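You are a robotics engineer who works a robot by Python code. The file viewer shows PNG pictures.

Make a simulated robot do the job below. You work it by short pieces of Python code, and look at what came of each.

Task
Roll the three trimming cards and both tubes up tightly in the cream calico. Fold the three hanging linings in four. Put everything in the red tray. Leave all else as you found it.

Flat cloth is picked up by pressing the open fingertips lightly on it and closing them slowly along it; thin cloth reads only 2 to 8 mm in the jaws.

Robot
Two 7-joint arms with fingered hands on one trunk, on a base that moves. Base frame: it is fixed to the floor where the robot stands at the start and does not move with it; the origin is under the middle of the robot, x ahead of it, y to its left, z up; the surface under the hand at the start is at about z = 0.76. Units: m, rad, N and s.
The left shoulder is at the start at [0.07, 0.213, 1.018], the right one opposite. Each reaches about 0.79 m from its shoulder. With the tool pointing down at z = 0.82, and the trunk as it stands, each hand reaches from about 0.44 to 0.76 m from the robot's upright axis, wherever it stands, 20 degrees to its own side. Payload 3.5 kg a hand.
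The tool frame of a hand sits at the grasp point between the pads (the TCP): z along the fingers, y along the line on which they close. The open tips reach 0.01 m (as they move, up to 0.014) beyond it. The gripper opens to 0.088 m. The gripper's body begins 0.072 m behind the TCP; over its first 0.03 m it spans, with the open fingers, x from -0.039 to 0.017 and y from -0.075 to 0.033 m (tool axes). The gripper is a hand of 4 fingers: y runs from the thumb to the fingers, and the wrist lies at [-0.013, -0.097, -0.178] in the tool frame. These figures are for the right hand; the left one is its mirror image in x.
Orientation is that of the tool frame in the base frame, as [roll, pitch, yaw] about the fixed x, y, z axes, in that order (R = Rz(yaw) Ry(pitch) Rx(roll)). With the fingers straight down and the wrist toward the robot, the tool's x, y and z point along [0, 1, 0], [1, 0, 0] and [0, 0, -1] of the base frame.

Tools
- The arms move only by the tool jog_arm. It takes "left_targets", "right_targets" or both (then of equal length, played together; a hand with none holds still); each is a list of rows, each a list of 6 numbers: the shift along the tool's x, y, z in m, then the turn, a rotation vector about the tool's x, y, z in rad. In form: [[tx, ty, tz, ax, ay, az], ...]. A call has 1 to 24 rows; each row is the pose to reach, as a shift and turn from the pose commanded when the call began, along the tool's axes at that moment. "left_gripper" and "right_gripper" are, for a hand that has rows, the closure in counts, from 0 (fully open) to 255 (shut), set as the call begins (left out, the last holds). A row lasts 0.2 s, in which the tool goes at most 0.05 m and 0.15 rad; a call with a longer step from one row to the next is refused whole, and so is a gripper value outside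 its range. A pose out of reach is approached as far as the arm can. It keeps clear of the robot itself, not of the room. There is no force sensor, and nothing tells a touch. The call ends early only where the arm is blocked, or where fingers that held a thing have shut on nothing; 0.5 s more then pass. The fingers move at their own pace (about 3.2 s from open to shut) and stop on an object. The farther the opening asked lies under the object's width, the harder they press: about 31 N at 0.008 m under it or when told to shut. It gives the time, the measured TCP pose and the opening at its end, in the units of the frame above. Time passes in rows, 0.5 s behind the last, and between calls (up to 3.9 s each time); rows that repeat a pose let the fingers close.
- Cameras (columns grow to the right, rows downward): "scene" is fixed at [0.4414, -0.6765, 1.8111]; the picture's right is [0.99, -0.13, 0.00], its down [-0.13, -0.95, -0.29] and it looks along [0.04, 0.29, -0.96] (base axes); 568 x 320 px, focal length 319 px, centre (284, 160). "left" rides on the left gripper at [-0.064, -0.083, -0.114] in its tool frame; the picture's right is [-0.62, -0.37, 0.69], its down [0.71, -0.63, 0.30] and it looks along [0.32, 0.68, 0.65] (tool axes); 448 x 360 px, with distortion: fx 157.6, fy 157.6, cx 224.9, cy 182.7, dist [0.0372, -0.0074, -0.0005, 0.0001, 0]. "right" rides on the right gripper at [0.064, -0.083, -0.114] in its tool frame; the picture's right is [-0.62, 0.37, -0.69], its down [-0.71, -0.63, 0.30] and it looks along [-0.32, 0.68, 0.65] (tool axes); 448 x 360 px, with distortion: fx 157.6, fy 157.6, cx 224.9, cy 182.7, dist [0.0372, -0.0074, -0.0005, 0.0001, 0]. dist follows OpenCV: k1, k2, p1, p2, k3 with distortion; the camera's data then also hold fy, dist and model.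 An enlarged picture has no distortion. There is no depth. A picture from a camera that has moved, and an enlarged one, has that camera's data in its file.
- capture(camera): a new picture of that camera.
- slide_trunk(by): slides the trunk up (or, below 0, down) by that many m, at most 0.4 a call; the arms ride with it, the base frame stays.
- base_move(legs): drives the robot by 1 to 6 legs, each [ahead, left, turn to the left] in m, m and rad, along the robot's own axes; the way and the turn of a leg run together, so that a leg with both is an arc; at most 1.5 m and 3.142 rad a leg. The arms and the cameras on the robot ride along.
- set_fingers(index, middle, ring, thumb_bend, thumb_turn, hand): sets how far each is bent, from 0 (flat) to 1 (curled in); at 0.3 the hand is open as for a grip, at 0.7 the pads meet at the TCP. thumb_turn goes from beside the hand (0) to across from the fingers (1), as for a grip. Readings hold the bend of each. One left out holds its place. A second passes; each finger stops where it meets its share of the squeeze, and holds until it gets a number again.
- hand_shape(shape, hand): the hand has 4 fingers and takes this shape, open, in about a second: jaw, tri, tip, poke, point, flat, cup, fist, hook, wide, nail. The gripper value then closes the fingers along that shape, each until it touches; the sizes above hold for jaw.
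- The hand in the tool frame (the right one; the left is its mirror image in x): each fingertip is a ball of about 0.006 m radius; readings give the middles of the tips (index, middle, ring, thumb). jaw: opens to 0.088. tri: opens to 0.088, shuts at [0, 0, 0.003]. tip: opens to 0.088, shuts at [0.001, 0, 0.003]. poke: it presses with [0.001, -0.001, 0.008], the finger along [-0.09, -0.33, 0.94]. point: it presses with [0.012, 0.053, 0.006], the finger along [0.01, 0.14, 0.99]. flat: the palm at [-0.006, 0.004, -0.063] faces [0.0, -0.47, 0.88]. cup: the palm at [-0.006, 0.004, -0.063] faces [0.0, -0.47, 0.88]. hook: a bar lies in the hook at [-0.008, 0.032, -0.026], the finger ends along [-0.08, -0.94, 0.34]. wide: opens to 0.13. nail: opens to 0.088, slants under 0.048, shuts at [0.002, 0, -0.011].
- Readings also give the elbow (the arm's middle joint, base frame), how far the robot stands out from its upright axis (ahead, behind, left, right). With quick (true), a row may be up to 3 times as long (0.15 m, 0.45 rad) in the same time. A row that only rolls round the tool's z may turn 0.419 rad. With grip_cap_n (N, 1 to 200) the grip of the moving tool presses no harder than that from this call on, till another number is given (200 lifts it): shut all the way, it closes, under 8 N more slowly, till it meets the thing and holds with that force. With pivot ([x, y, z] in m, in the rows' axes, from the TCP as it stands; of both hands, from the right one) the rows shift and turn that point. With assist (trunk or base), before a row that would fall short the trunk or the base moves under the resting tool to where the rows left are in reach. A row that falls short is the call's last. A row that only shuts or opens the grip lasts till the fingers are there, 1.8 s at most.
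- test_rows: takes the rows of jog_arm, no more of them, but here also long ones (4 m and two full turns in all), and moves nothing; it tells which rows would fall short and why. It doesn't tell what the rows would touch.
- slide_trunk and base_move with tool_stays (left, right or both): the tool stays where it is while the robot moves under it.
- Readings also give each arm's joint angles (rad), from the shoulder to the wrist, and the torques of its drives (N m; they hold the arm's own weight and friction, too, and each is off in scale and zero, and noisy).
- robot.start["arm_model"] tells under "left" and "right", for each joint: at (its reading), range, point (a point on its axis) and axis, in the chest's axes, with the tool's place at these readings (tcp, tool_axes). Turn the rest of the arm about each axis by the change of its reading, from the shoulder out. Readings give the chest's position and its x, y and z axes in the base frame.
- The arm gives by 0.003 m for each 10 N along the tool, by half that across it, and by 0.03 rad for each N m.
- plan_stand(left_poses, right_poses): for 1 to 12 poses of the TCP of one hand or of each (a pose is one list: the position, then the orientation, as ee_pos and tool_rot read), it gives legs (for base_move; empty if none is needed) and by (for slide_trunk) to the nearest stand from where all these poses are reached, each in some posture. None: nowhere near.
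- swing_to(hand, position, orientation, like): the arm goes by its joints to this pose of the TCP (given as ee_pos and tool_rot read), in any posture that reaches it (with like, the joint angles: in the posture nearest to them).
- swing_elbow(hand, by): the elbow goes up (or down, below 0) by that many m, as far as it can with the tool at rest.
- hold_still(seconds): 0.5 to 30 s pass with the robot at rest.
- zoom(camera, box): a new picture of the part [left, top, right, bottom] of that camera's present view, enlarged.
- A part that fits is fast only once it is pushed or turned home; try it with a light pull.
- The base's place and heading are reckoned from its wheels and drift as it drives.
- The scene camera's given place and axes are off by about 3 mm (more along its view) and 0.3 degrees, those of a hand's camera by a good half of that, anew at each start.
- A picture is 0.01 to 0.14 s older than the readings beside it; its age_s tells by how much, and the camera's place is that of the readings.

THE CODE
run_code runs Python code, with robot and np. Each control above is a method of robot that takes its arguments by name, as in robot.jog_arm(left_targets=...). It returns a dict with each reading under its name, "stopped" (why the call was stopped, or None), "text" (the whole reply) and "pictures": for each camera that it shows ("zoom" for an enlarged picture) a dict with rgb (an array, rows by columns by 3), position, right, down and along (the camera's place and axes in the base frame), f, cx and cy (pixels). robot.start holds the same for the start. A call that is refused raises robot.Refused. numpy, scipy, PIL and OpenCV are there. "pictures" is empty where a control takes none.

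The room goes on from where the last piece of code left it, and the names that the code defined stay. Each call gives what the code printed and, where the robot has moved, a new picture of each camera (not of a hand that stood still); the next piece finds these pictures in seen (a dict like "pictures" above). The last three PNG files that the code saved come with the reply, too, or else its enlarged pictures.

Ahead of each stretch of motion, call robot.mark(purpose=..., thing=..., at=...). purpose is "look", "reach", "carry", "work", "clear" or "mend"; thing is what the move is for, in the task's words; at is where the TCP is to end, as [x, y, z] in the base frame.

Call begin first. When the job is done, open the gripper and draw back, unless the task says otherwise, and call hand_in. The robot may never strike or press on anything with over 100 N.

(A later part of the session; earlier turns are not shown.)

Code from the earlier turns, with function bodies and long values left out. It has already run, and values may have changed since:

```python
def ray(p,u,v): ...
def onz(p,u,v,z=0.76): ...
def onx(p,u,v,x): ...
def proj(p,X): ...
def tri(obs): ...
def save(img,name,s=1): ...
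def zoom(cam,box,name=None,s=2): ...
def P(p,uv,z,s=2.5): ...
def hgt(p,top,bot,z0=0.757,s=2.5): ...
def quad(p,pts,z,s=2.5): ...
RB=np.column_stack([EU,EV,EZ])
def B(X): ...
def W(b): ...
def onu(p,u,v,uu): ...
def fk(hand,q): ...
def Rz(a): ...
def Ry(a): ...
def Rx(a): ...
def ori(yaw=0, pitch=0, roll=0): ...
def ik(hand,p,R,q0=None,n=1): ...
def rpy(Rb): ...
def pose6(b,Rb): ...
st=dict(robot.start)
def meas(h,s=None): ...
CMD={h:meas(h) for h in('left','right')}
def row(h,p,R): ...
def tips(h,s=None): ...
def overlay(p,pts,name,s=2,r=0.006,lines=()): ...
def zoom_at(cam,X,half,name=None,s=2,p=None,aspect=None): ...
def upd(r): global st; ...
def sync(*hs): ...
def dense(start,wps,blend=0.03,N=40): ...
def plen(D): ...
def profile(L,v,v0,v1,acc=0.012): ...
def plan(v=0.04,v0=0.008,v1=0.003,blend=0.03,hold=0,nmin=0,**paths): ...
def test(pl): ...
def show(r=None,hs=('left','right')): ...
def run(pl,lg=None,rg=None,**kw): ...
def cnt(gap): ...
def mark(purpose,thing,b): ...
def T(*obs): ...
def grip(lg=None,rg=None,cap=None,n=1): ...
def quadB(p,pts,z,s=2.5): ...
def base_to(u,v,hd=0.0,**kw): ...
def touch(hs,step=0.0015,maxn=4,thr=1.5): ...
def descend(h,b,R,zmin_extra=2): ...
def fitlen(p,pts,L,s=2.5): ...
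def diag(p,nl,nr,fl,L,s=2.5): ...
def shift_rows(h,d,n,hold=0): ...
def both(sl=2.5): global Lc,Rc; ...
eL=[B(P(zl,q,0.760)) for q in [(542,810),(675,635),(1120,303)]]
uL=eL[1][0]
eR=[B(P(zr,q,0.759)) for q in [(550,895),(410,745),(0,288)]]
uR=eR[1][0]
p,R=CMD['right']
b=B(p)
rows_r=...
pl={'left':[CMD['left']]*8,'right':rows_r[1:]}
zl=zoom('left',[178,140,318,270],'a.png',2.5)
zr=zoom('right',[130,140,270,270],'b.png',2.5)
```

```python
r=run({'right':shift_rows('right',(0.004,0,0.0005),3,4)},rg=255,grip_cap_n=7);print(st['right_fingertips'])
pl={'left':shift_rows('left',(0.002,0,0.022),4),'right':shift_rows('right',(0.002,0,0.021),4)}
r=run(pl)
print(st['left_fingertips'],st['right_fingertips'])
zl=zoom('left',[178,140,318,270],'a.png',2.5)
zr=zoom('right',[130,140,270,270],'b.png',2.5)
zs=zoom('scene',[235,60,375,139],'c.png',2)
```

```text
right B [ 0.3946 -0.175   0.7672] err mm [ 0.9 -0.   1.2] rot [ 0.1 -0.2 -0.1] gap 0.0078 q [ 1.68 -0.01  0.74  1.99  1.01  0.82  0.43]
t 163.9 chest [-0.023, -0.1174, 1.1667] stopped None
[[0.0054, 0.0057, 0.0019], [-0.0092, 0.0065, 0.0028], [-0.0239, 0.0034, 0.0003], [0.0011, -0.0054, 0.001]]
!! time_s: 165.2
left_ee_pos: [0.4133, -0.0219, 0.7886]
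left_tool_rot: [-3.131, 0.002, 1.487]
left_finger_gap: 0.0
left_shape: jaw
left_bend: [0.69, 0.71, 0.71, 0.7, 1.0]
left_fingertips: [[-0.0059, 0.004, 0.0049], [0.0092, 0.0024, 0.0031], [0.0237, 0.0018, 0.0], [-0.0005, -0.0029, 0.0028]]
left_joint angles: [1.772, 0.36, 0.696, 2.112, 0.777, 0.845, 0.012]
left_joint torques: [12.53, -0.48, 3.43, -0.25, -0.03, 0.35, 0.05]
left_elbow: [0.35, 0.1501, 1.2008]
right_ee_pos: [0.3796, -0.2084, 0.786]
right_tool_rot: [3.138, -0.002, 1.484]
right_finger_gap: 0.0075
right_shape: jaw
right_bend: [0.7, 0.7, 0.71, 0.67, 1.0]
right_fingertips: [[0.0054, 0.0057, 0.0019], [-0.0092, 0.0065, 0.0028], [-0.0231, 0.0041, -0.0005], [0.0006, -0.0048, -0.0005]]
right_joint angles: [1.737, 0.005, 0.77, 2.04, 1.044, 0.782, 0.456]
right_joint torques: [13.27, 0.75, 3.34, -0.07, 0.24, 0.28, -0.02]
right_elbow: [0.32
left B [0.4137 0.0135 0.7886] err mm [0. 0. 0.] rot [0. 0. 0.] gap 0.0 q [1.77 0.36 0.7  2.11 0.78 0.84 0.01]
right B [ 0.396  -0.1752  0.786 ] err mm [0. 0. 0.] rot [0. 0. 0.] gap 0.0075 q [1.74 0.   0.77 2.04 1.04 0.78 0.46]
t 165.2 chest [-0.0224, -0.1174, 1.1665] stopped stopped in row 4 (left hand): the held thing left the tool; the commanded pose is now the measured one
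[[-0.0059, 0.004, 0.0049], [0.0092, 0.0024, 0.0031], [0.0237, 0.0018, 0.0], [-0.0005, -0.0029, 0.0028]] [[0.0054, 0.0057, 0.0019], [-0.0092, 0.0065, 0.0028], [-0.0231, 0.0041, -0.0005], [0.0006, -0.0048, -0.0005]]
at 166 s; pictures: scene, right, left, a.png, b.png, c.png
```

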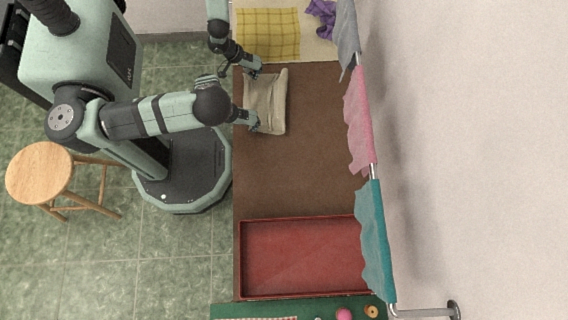

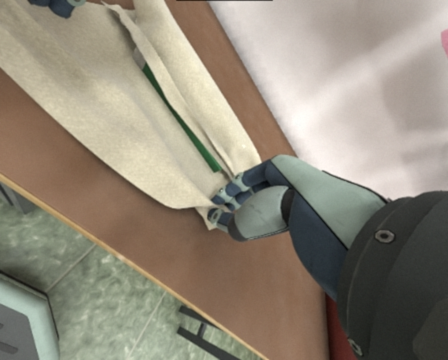

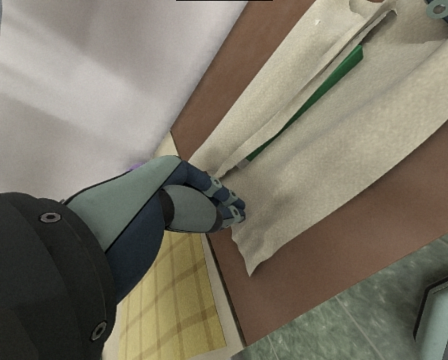

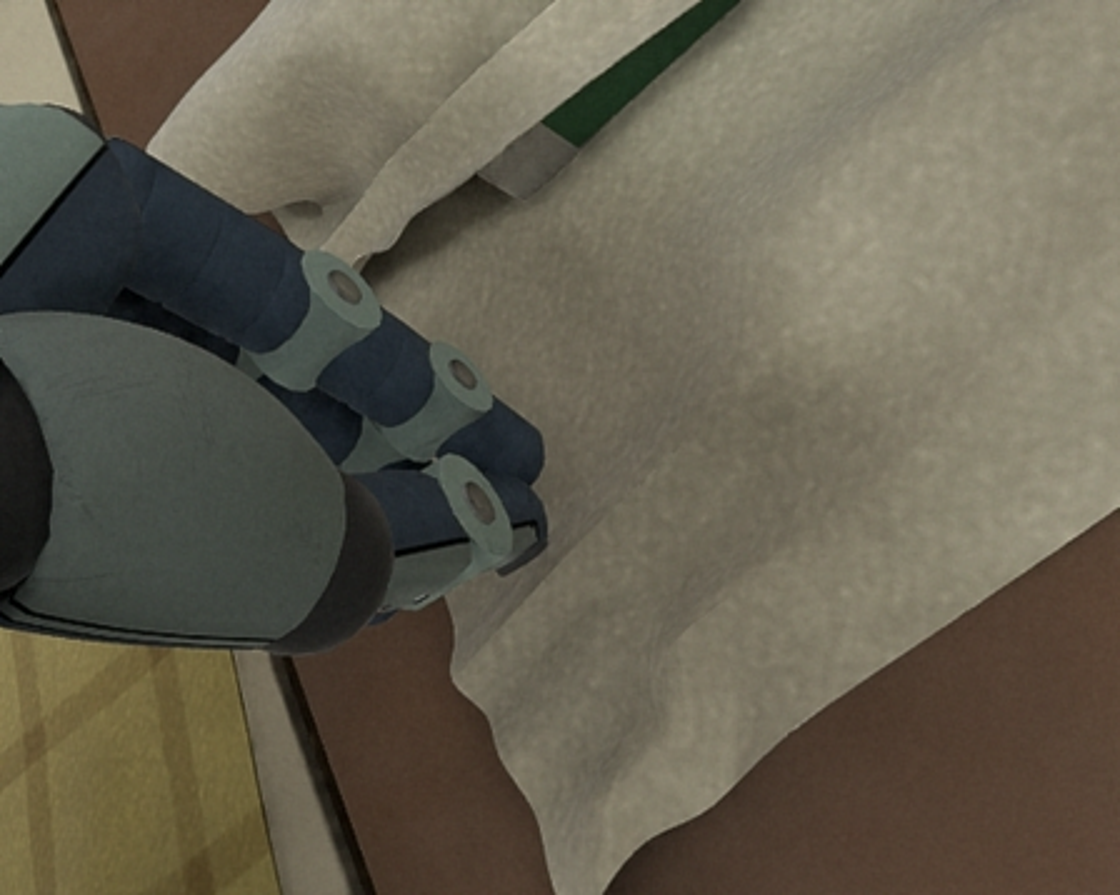

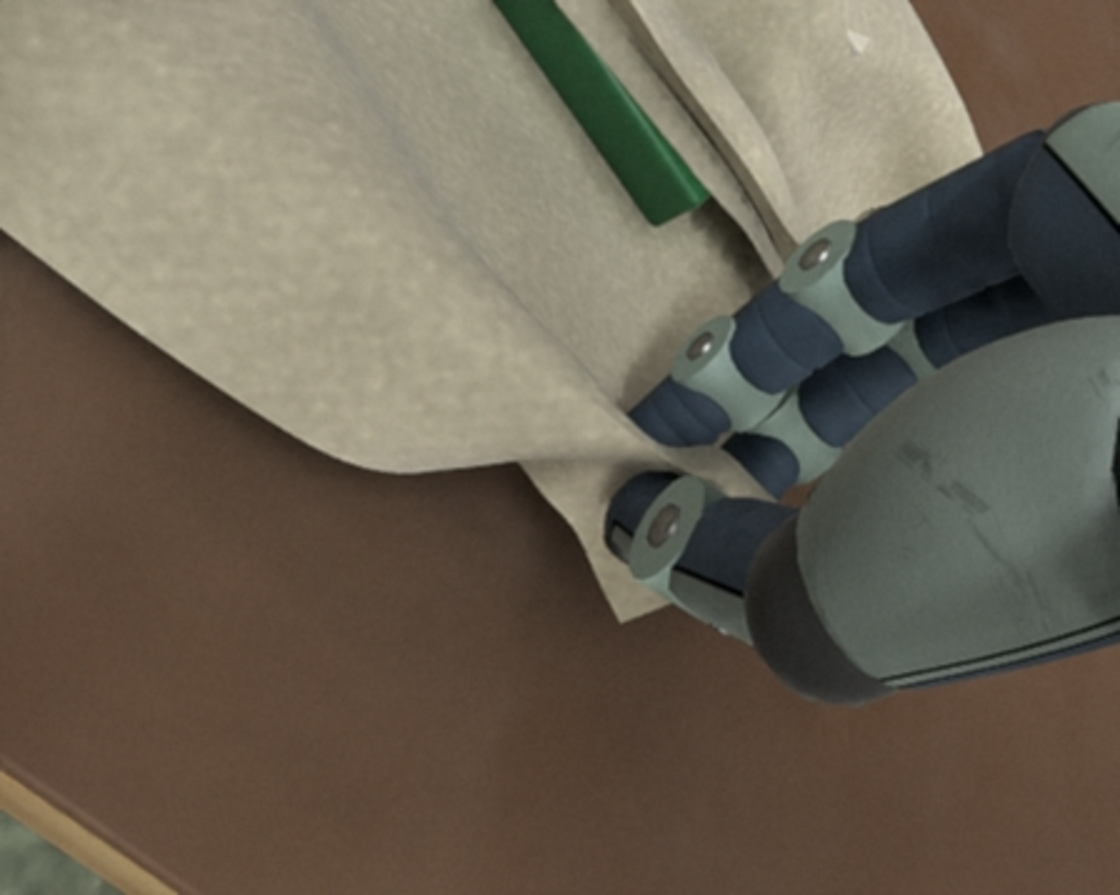

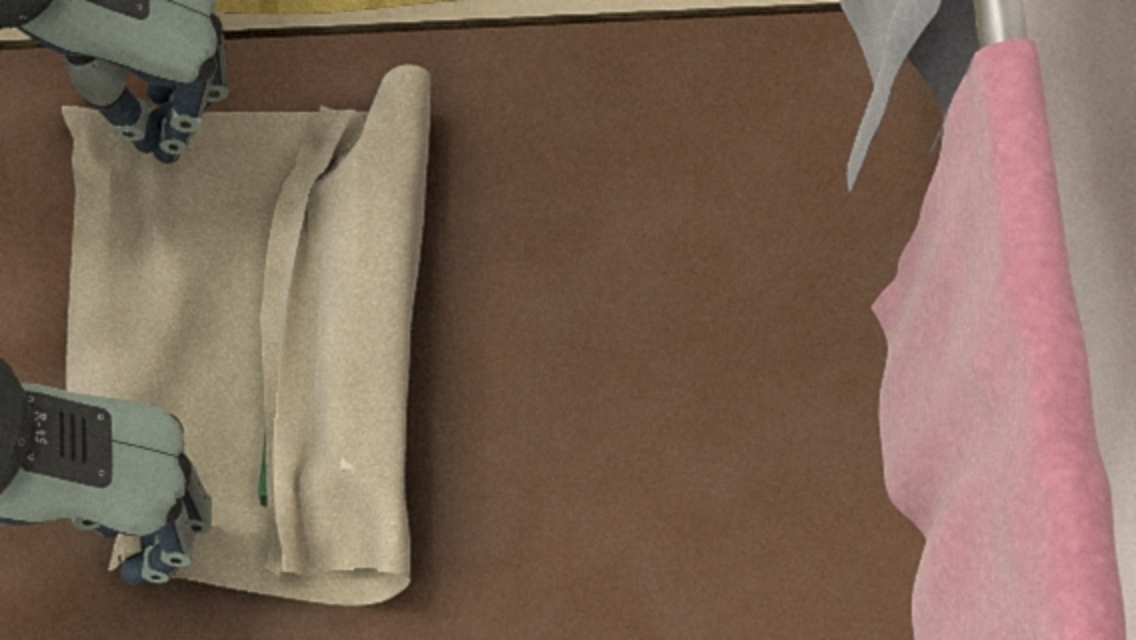

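```python
eL=[B(P(zl,q,0.761)) for q in [(715,805),(790,733),(1120,507)]];print(eL,B(P(zs,(74,150),0.759,2)));uL=eL[1][0]
mark('mend','cream calico',(uL+0.033,0.014,0.767))
pl=plan(v=0.005,v1=0.0015,left=[((uL+0.0335,0.015,0.783),ori(0,-0.5),0.003),((uL+0.0335,0.015,0.7648),ori(0,-0.5))])
pl['left']=[CMD['left']]*5+pl['left']
r=run(pl,lg=cnt(0.05));print(st['left_fingertips'])
r=run({'left':[CMD['left']]*7},lg=cnt(0.02),grip_cap_n=7)
print(st['left_fingertips'])
zl=zoom('left',[178,140,318,270],'a.png',2.5)
zs=zoom('scene',[235,60,375,139],'c.png',2)
```

```text
[array([0.3709, 0.0193, 0.761 ]), array([0.3721, 0.0049, 0.761 ]), array([ 0.3693, -0.0429,  0.761 ])] [0.3784 0.0131 0.759 ]
left B [0.4064 0.0149 0.7675] err mm [ 0.8 -0.1  2.7] rot [-0.1 -0.4  0.2] gap 0.0485 q [ 1.71  0.34  0.66  2.08  0.72  0.9  -0.02]
t 169.8 chest [-0.0232, -0.1175, 1.1667] stopped None
[[-0.0053, 0.0303, 0.0045], [0.0087, 0.0298, 0.0033], [0.0236, 0.0307, 0.0001], [0.0013, -0.0318, 0.0018]]
left B [0.4064 0.0152 0.767 ] err mm [0.8 0.2 2.2] rot [-0.1 -0.2  0.1] gap 0.0146 q [ 1.71  0.35  0.66  2.08  0.72  0.9  -0.02]
t 172.2 chest [-0.0227, -0.1176, 1.1666] stopped None
[[-0.005, 0.0125, 0.0032], [0.0094, 0.013, 0.0027], [0.0224, 0.0095, 0.0006], [-0.0002, -0.0108, 0.0019]]
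at 172 s; pictures: scene, left, a.png, c.png
```

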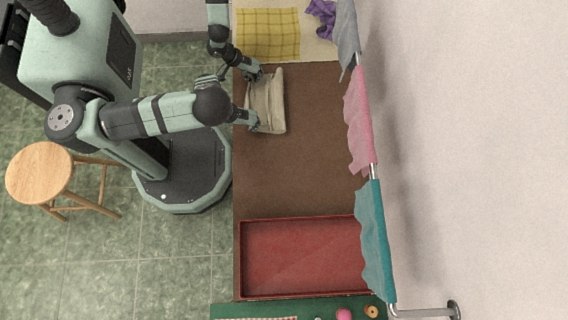

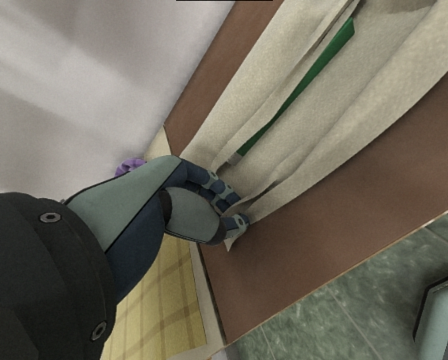

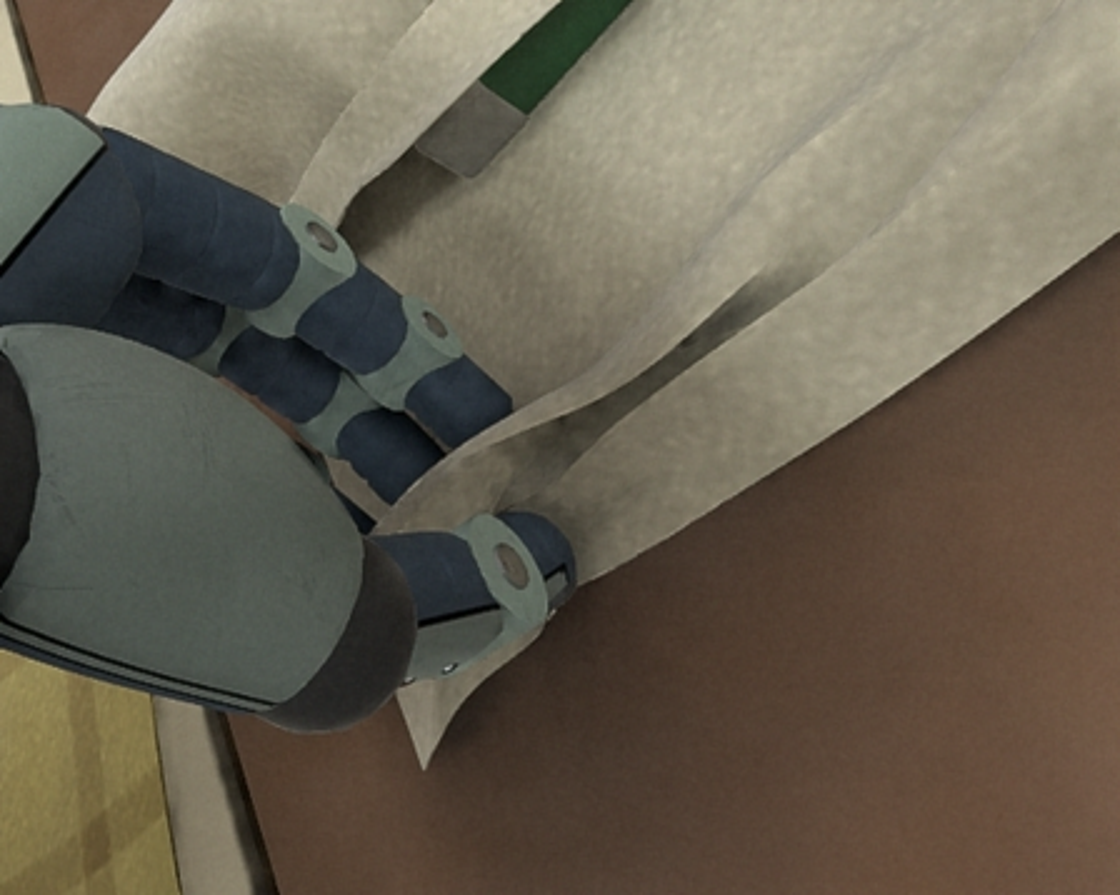

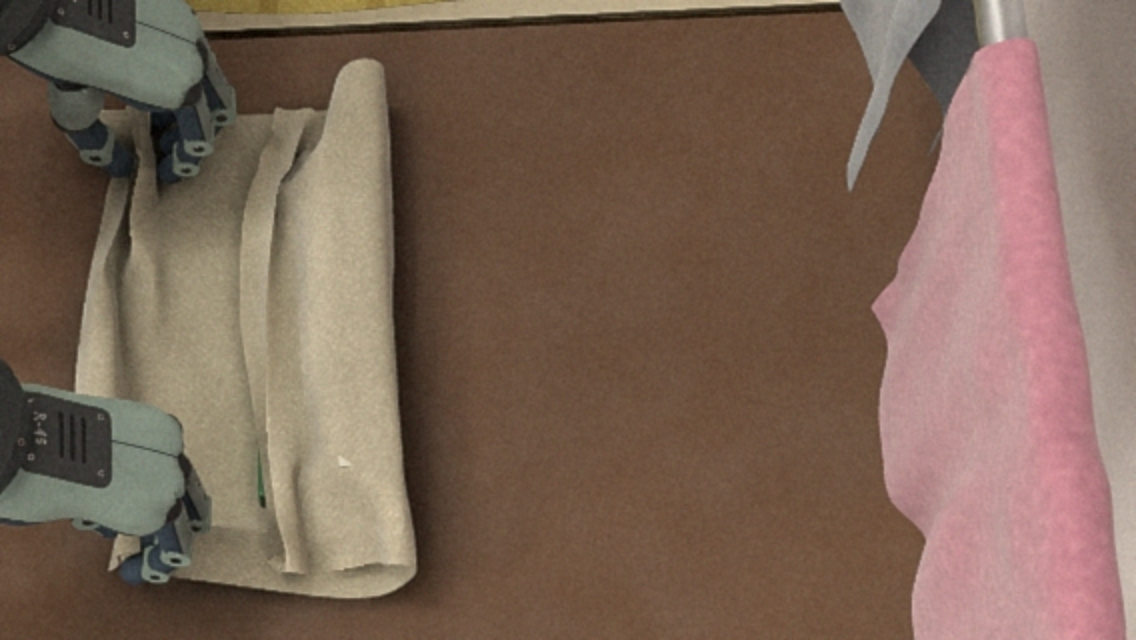

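```python
mark('work','cream calico',(0.50,0.014,0.80))
r=run({'left':shift_rows('left',(0.003,0,0.0015),3,4)},lg=255,grip_cap_n=7);print(st['left_fingertips'])
pl=plan(v=0.008,v0=0.004,left=[((0.411,0.014,0.787),ori(0,-0.5),0.01),((0.428,0.014,0.808),ori(0,-3))],right=[((0.402,-0.176,0.797),ori(0,0),0.01),((0.424,-0.177,0.812),ori(0,-3))]);r=test(pl)
r=run(pl)
print(st['left_fingertips'],st['right_fingertips'])
zl=zoom('left',[178,60,418,290],'a.png',2.5)
zr=zoom('right',[30,60,270,290],'b.png',2.5)
zs=zoom('scene',[235,60,375,139],'c.png',2)
```

```text
left B [0.4084 0.0148 0.7669] err mm [-0.2 -0.2  0.6] rot [-0.1  0.1  0.1] gap 0.0094 q [ 1.71  0.35  0.66  2.08  0.71  0.89 -0.03]
t 173.7 chest [-0.0222, -0.1174, 1.1667] stopped None
[[-0.0051, 0.0084, 0.0012], [0.0086, 0.0093, 0.0022], [0.0232, 0.0064, 0.0001], [-0.0012, -0.0042, -0.0002]]
7 rows: every row is in reach
left B [0.428  0.0141 0.8082] err mm [-0.   0.1  0.2] rot [-0.1 -0.1  0.1] gap 0.0092 q [ 1.85  0.38  0.71  2.09  0.77  0.71 -0.02]
right B [ 0.4238 -0.1765  0.8126] err mm [-0.2  0.5  0.6] rot [ 0.2  0.  -0. ] gap 0.0075 q [1.83 0.09 0.81 2.   0.94 0.62 0.27]
t 175.5 chest [-0.022, -0.1176, 1.1667] stopped None
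[[-0.0051, 0.0084, 0.0012], [0.0093, 0.0078, 0.0014], [0.023, 0.0049, 0.0001], [-0.0012, -0.0042, -0.0002]] [[0.0054, 0.0057, 0.0019], [-0.0092, 0.0065, 0.0028], [-0.0231, 0.0041, -0.0005], [0.0006, -0.0048, -0.0005]]
at 176 s; pictures: scene, right, left, a.png, b.png, c.png
```

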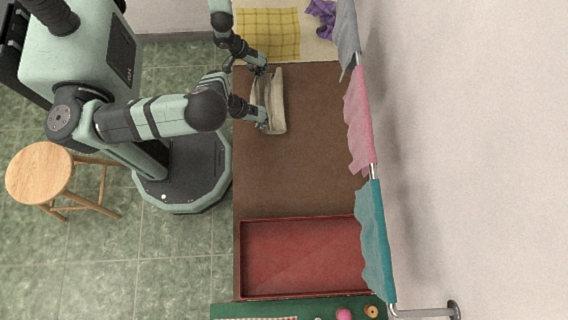

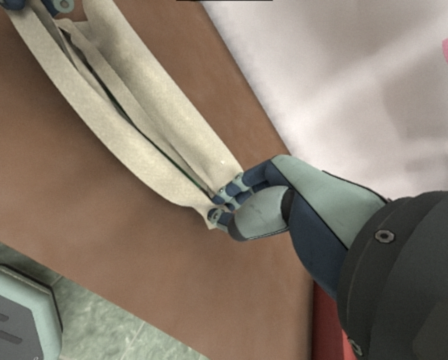

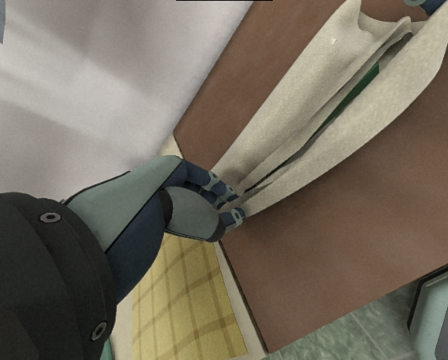

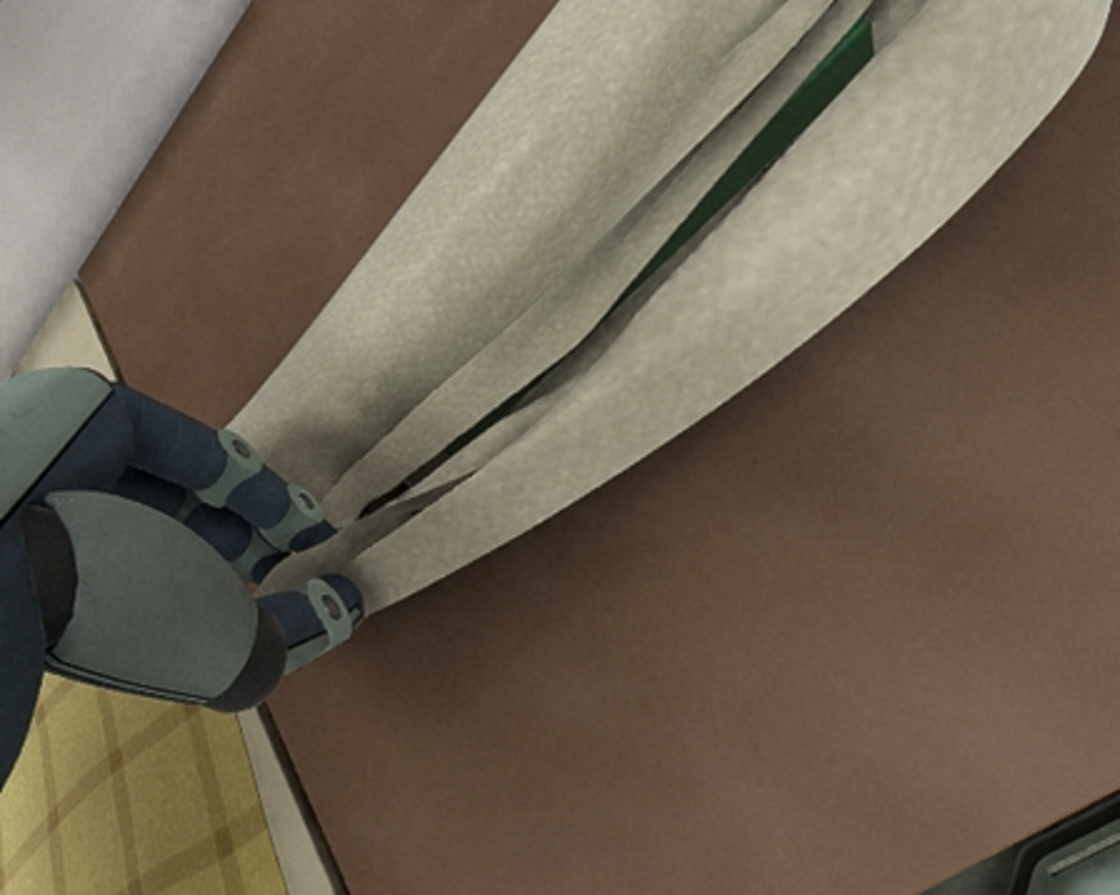

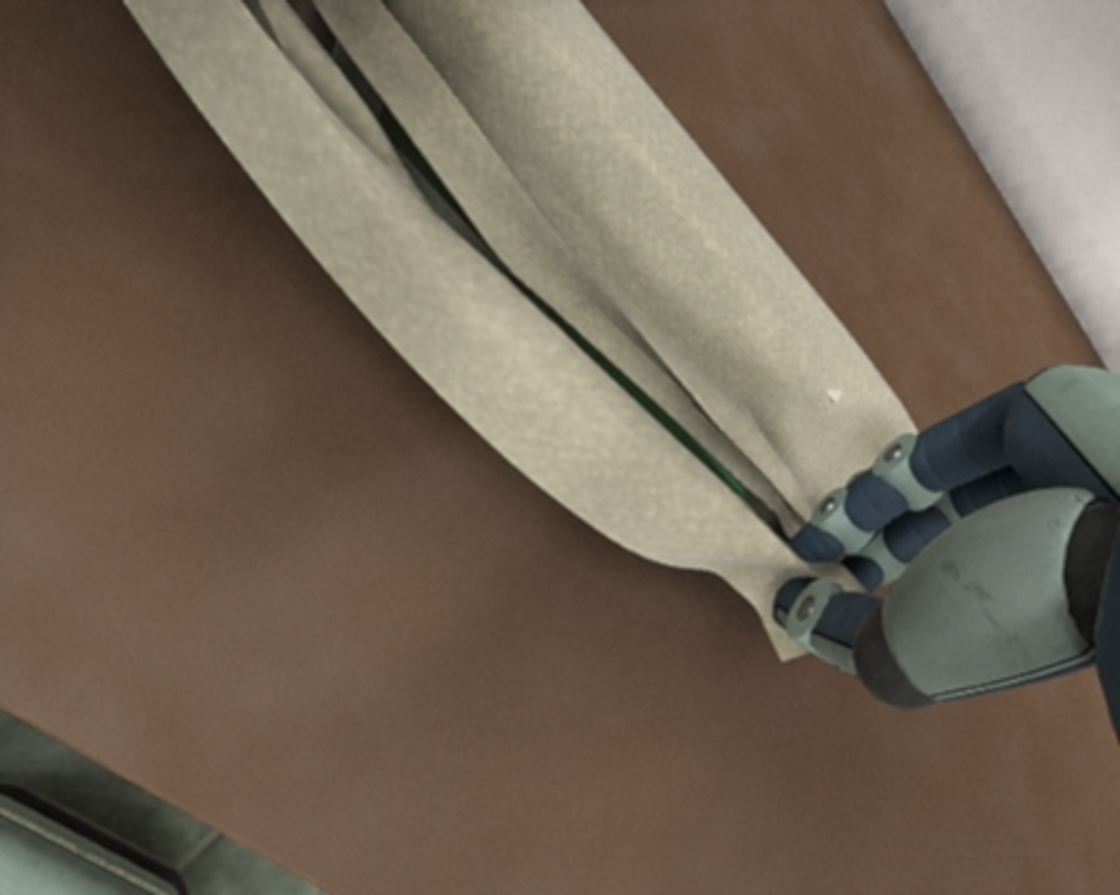

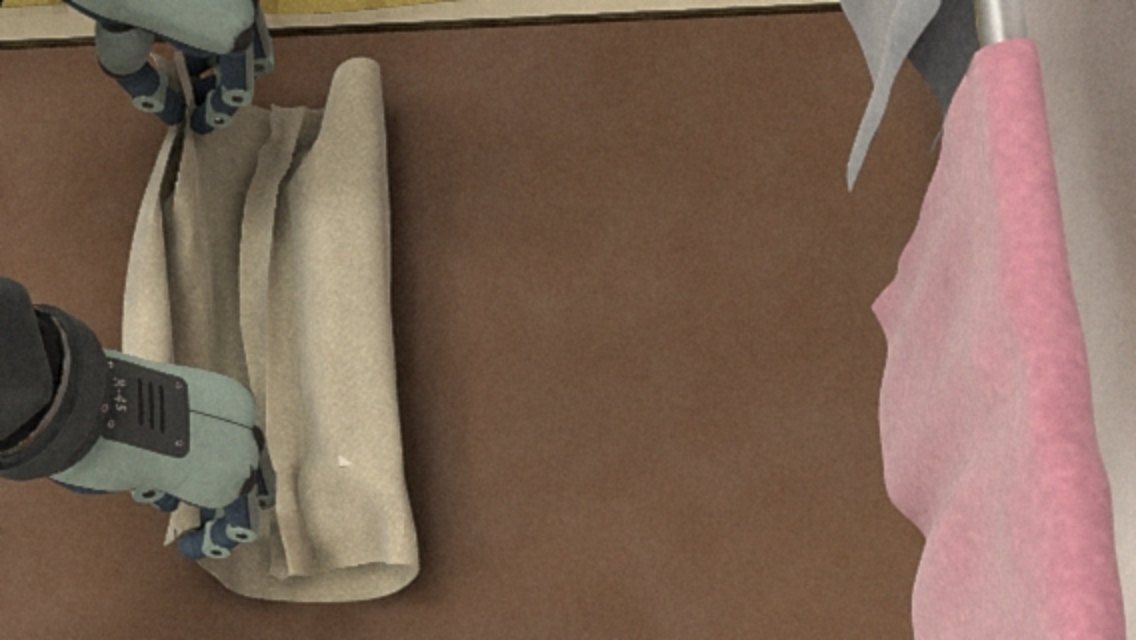

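```python
import inspect
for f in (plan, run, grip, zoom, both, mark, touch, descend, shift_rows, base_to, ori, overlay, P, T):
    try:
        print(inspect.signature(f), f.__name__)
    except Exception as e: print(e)
print(meas('left'), meas('right'))
zoom('scene',[235,60,375,139],'c.png',2)
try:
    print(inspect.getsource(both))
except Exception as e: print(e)
```

```text
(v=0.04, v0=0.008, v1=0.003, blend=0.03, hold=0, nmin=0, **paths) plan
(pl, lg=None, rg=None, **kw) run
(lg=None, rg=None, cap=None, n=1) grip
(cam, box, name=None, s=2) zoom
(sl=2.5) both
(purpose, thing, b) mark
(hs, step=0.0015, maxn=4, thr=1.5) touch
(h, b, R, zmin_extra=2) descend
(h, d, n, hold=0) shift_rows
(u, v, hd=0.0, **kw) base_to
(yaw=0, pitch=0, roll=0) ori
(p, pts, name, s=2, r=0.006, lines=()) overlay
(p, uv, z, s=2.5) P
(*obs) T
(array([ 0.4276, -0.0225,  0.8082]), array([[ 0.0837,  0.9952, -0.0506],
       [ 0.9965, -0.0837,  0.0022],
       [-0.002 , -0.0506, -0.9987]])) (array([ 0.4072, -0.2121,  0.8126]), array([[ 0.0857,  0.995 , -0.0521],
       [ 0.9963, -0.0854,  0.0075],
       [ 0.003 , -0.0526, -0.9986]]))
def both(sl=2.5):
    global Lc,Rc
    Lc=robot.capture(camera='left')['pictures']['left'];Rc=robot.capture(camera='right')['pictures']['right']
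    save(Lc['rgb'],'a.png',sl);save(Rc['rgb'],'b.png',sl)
at 176 s; pictures: c.png
```

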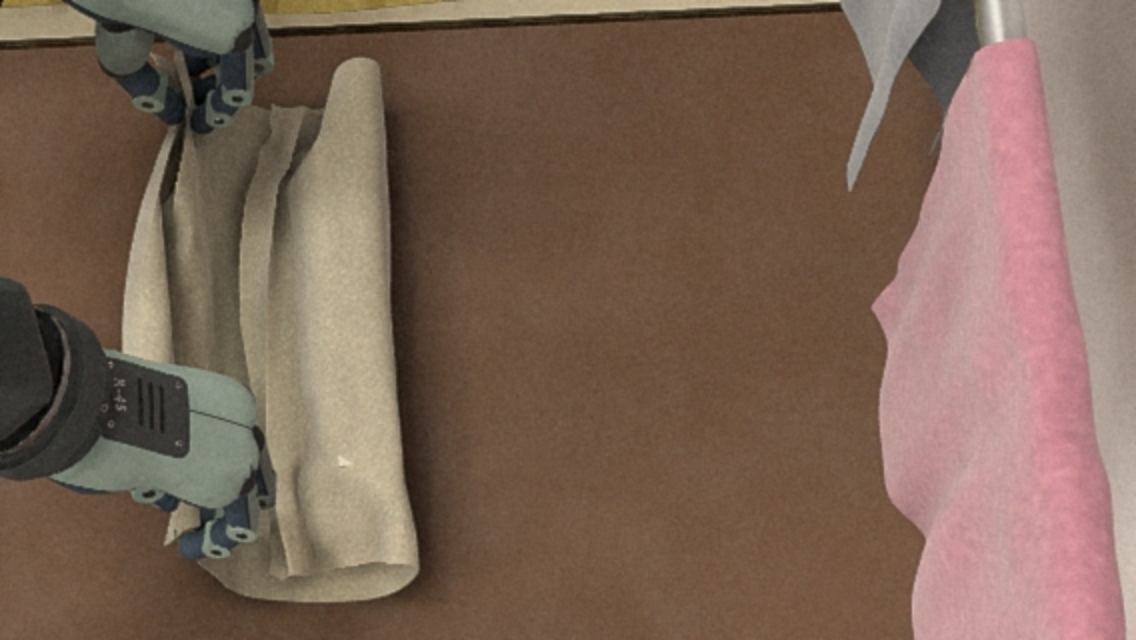

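```python
both()
print(B(meas('left')[0]),B(meas('right')[0]))
print(st['left'] if 'left' in st else st.keys())
```

```text
[0.428  0.0141 0.8082] [ 0.4238 -0.1765  0.8126]
dict_keys(['stopped', 'text', 'time_s', 'left_ee_pos', 'left_tool_rot', 'left_finger_gap', 'left_shape', 'left_bend', 'left_fingertips', 'left_joint angles', 'left_joint torques', 'left_elbow', 'right_ee_pos', 'right_tool_rot', 'right_finger_gap', 'right_shape', 'right_bend', 'right_fingertips', 'right_joint angles', 'right_joint torques', 'right_elbow', 'trunk travel left (down, up)', 'robot x, y, heading', 'stands out', 'chest position', 'chest axes', 'pictures', 'arm_model', "left joints allow a turn about the tool's z of", "right joints allow a turn about the tool's z of", 'stopped in row 1 (right hand)', 'stopped in row 4 (left hand)'])
at 176 s; pictures: a.png, b.png
```

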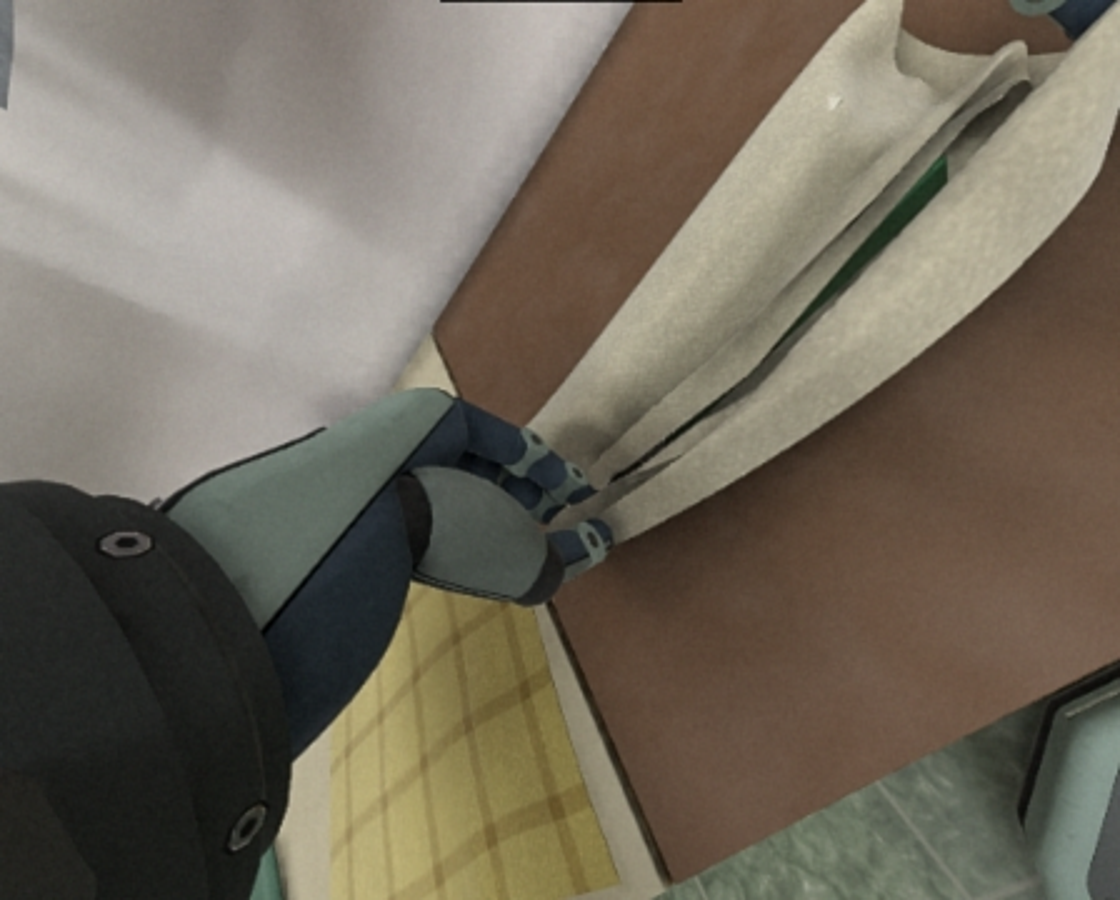

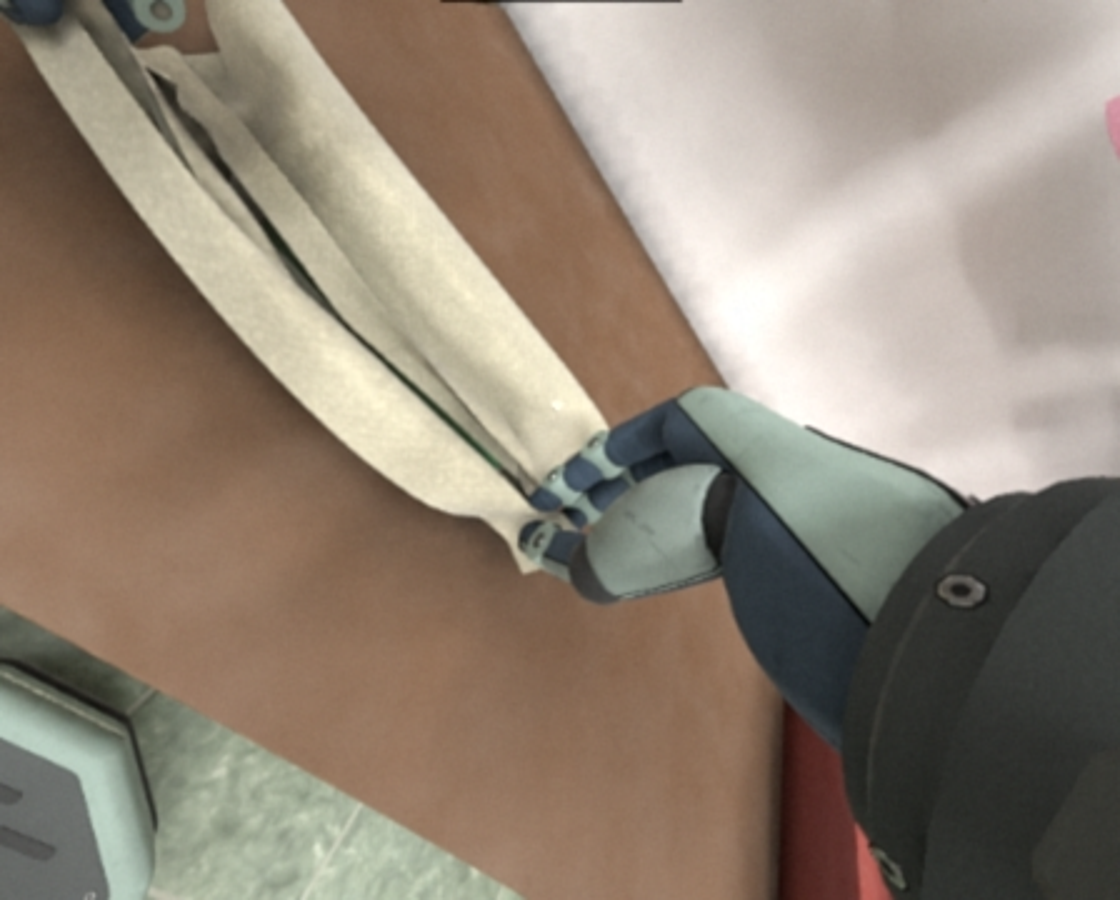

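```python
mark('work','cream calico',(0.51,-0.177,0.807))
def path(v):
    return [((0.45,v,0.824),ori(0,-6),0.012),((0.48,v,0.821),ori(0,-11),0.012),((0.51,v,0.807),ori(0,-16))]
pl=plan(v=0.014,v0=0.006,v1=0.004,left=path(0.014),right=path(-0.177))
r=test(pl); print(r['text'][:200])
if 'every row' in r['text']:
    r=run(pl); show(r)
zoom('scene',[235,60,375,139],'c.png',2); both()
```

```text
8 rows: every row is in reach
every row is in reach
left fingertips at the last pose, as now bent (base frame): [[0.516, -0.035, 0.804], [0.517, -0.021, 0.804], [0.516, -0.007, 0.806], [0.505, -0.03, 0.809]]
right fingertips at th
left B [0.5099 0.0138 0.8072] err mm [-0.1 -0.2  0.2] rot [-0.  -0.1 -0.1] gap 0.009 q [ 1.82  0.32  0.76  1.6   0.72  0.14 -0.3 ]
right B [ 0.5097 -0.1772  0.8071] err mm [-0.3 -0.2  0.1] rot [-0.  -0.1 -0.1] gap 0.0075 q [ 1.79  0.1   0.8   1.49  0.78  0.09 -0.16]
t 177.6 chest [-0.0212, -0.1179, 1.1662] stopped None
left B [0.5099 0.0138 0.8072] err mm [-0.1 -0.2  0.2] rot [-0.  -0.1 -0.1] gap 0.009 q [ 1.82  0.32  0.76  1.6   0.72  0.14 -0.3 ]
right B [ 0.5097 -0.1772  0.8071] err mm [-0.3 -0.2  0.1] rot [-0.  -0.1 -0.1] gap 0.0075 q [ 1.79  0.1   0.8   1.49  0.78  0.09 -0.16]
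t 177.6 chest [-0.0212, -0.1179, 1.1662] stopped None
at 178 s; pictures: scene, right, left, c.png, a.png, b.png
```

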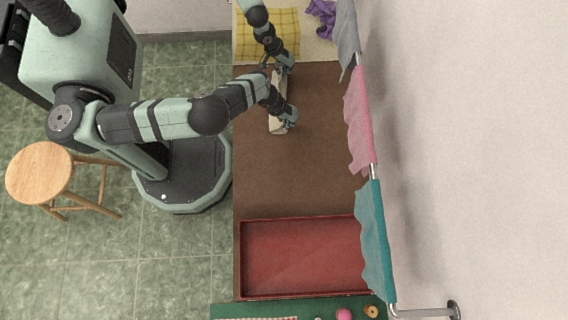

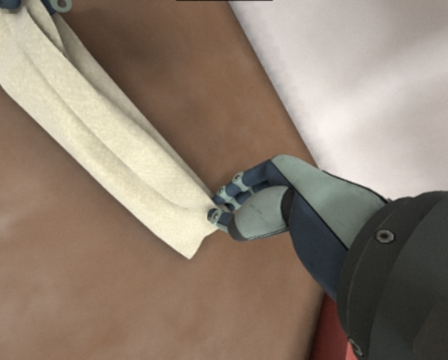

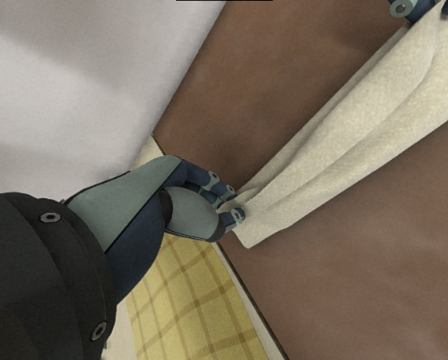

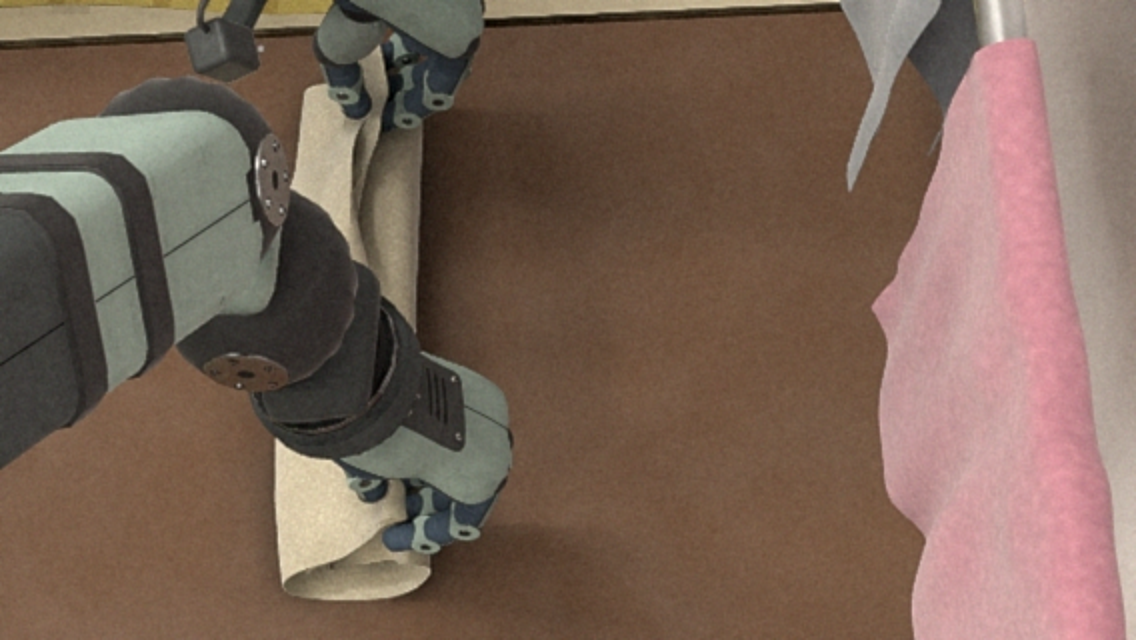

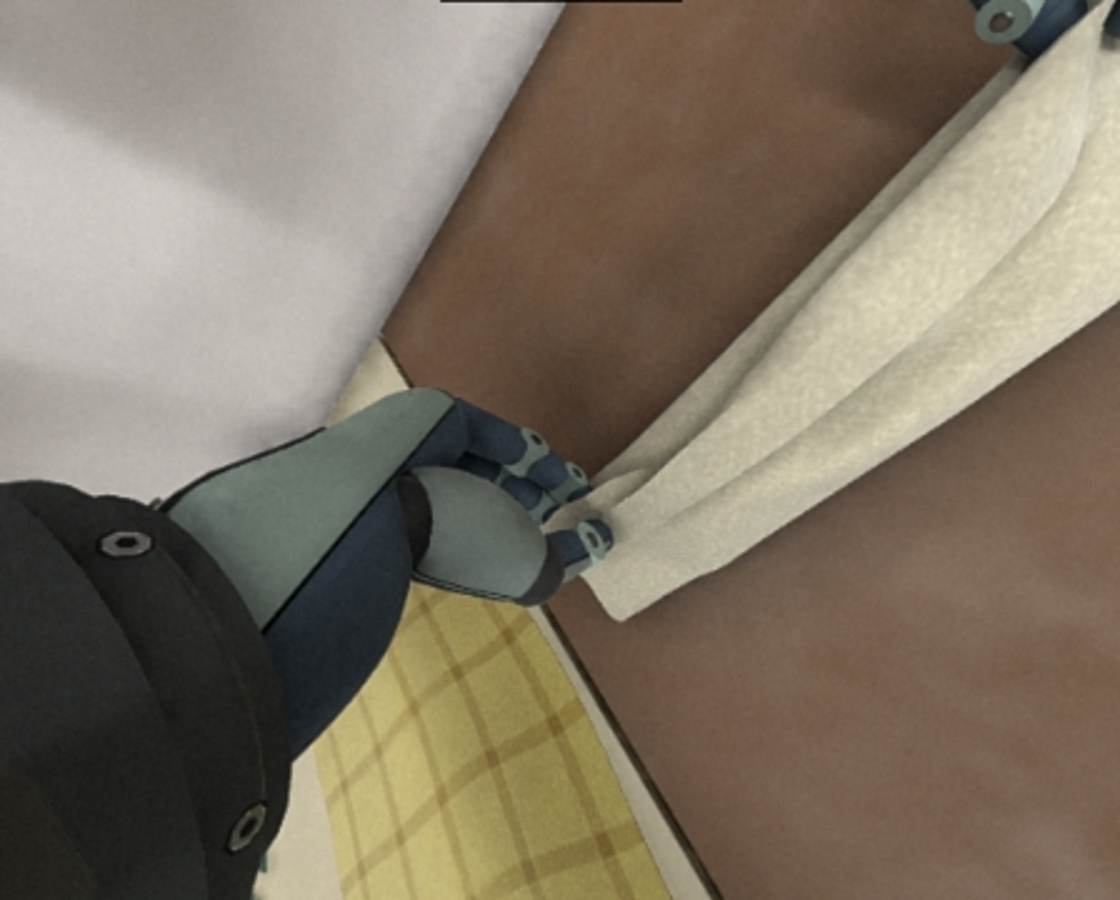

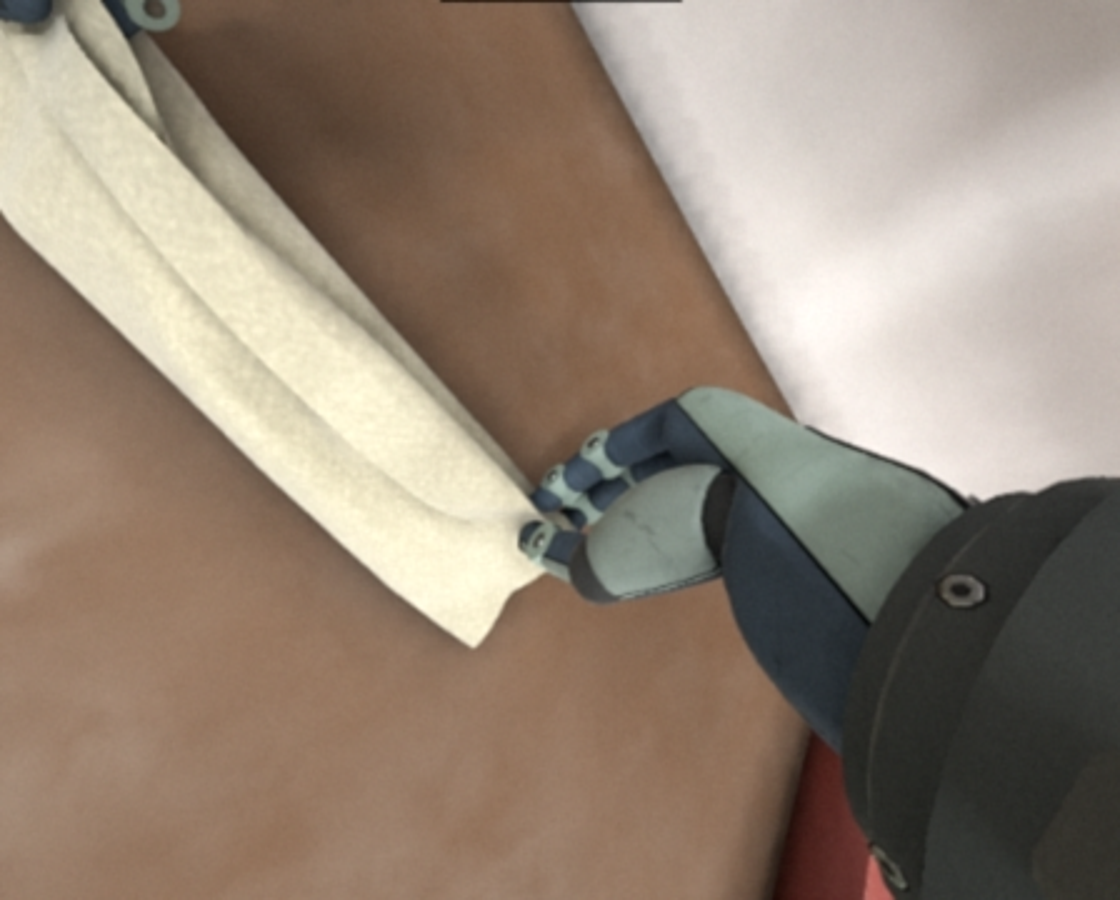

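```python
z1=zoom('right',[0,0,260,280],'a.png',2)
z2=zoom('left',[200,0,448,270],'b.png',2)
z3=zoom('scene',[255,100,315,140],'c.png',2)
```

```text
at 178 s; pictures: a.png, b.png, c.png
```

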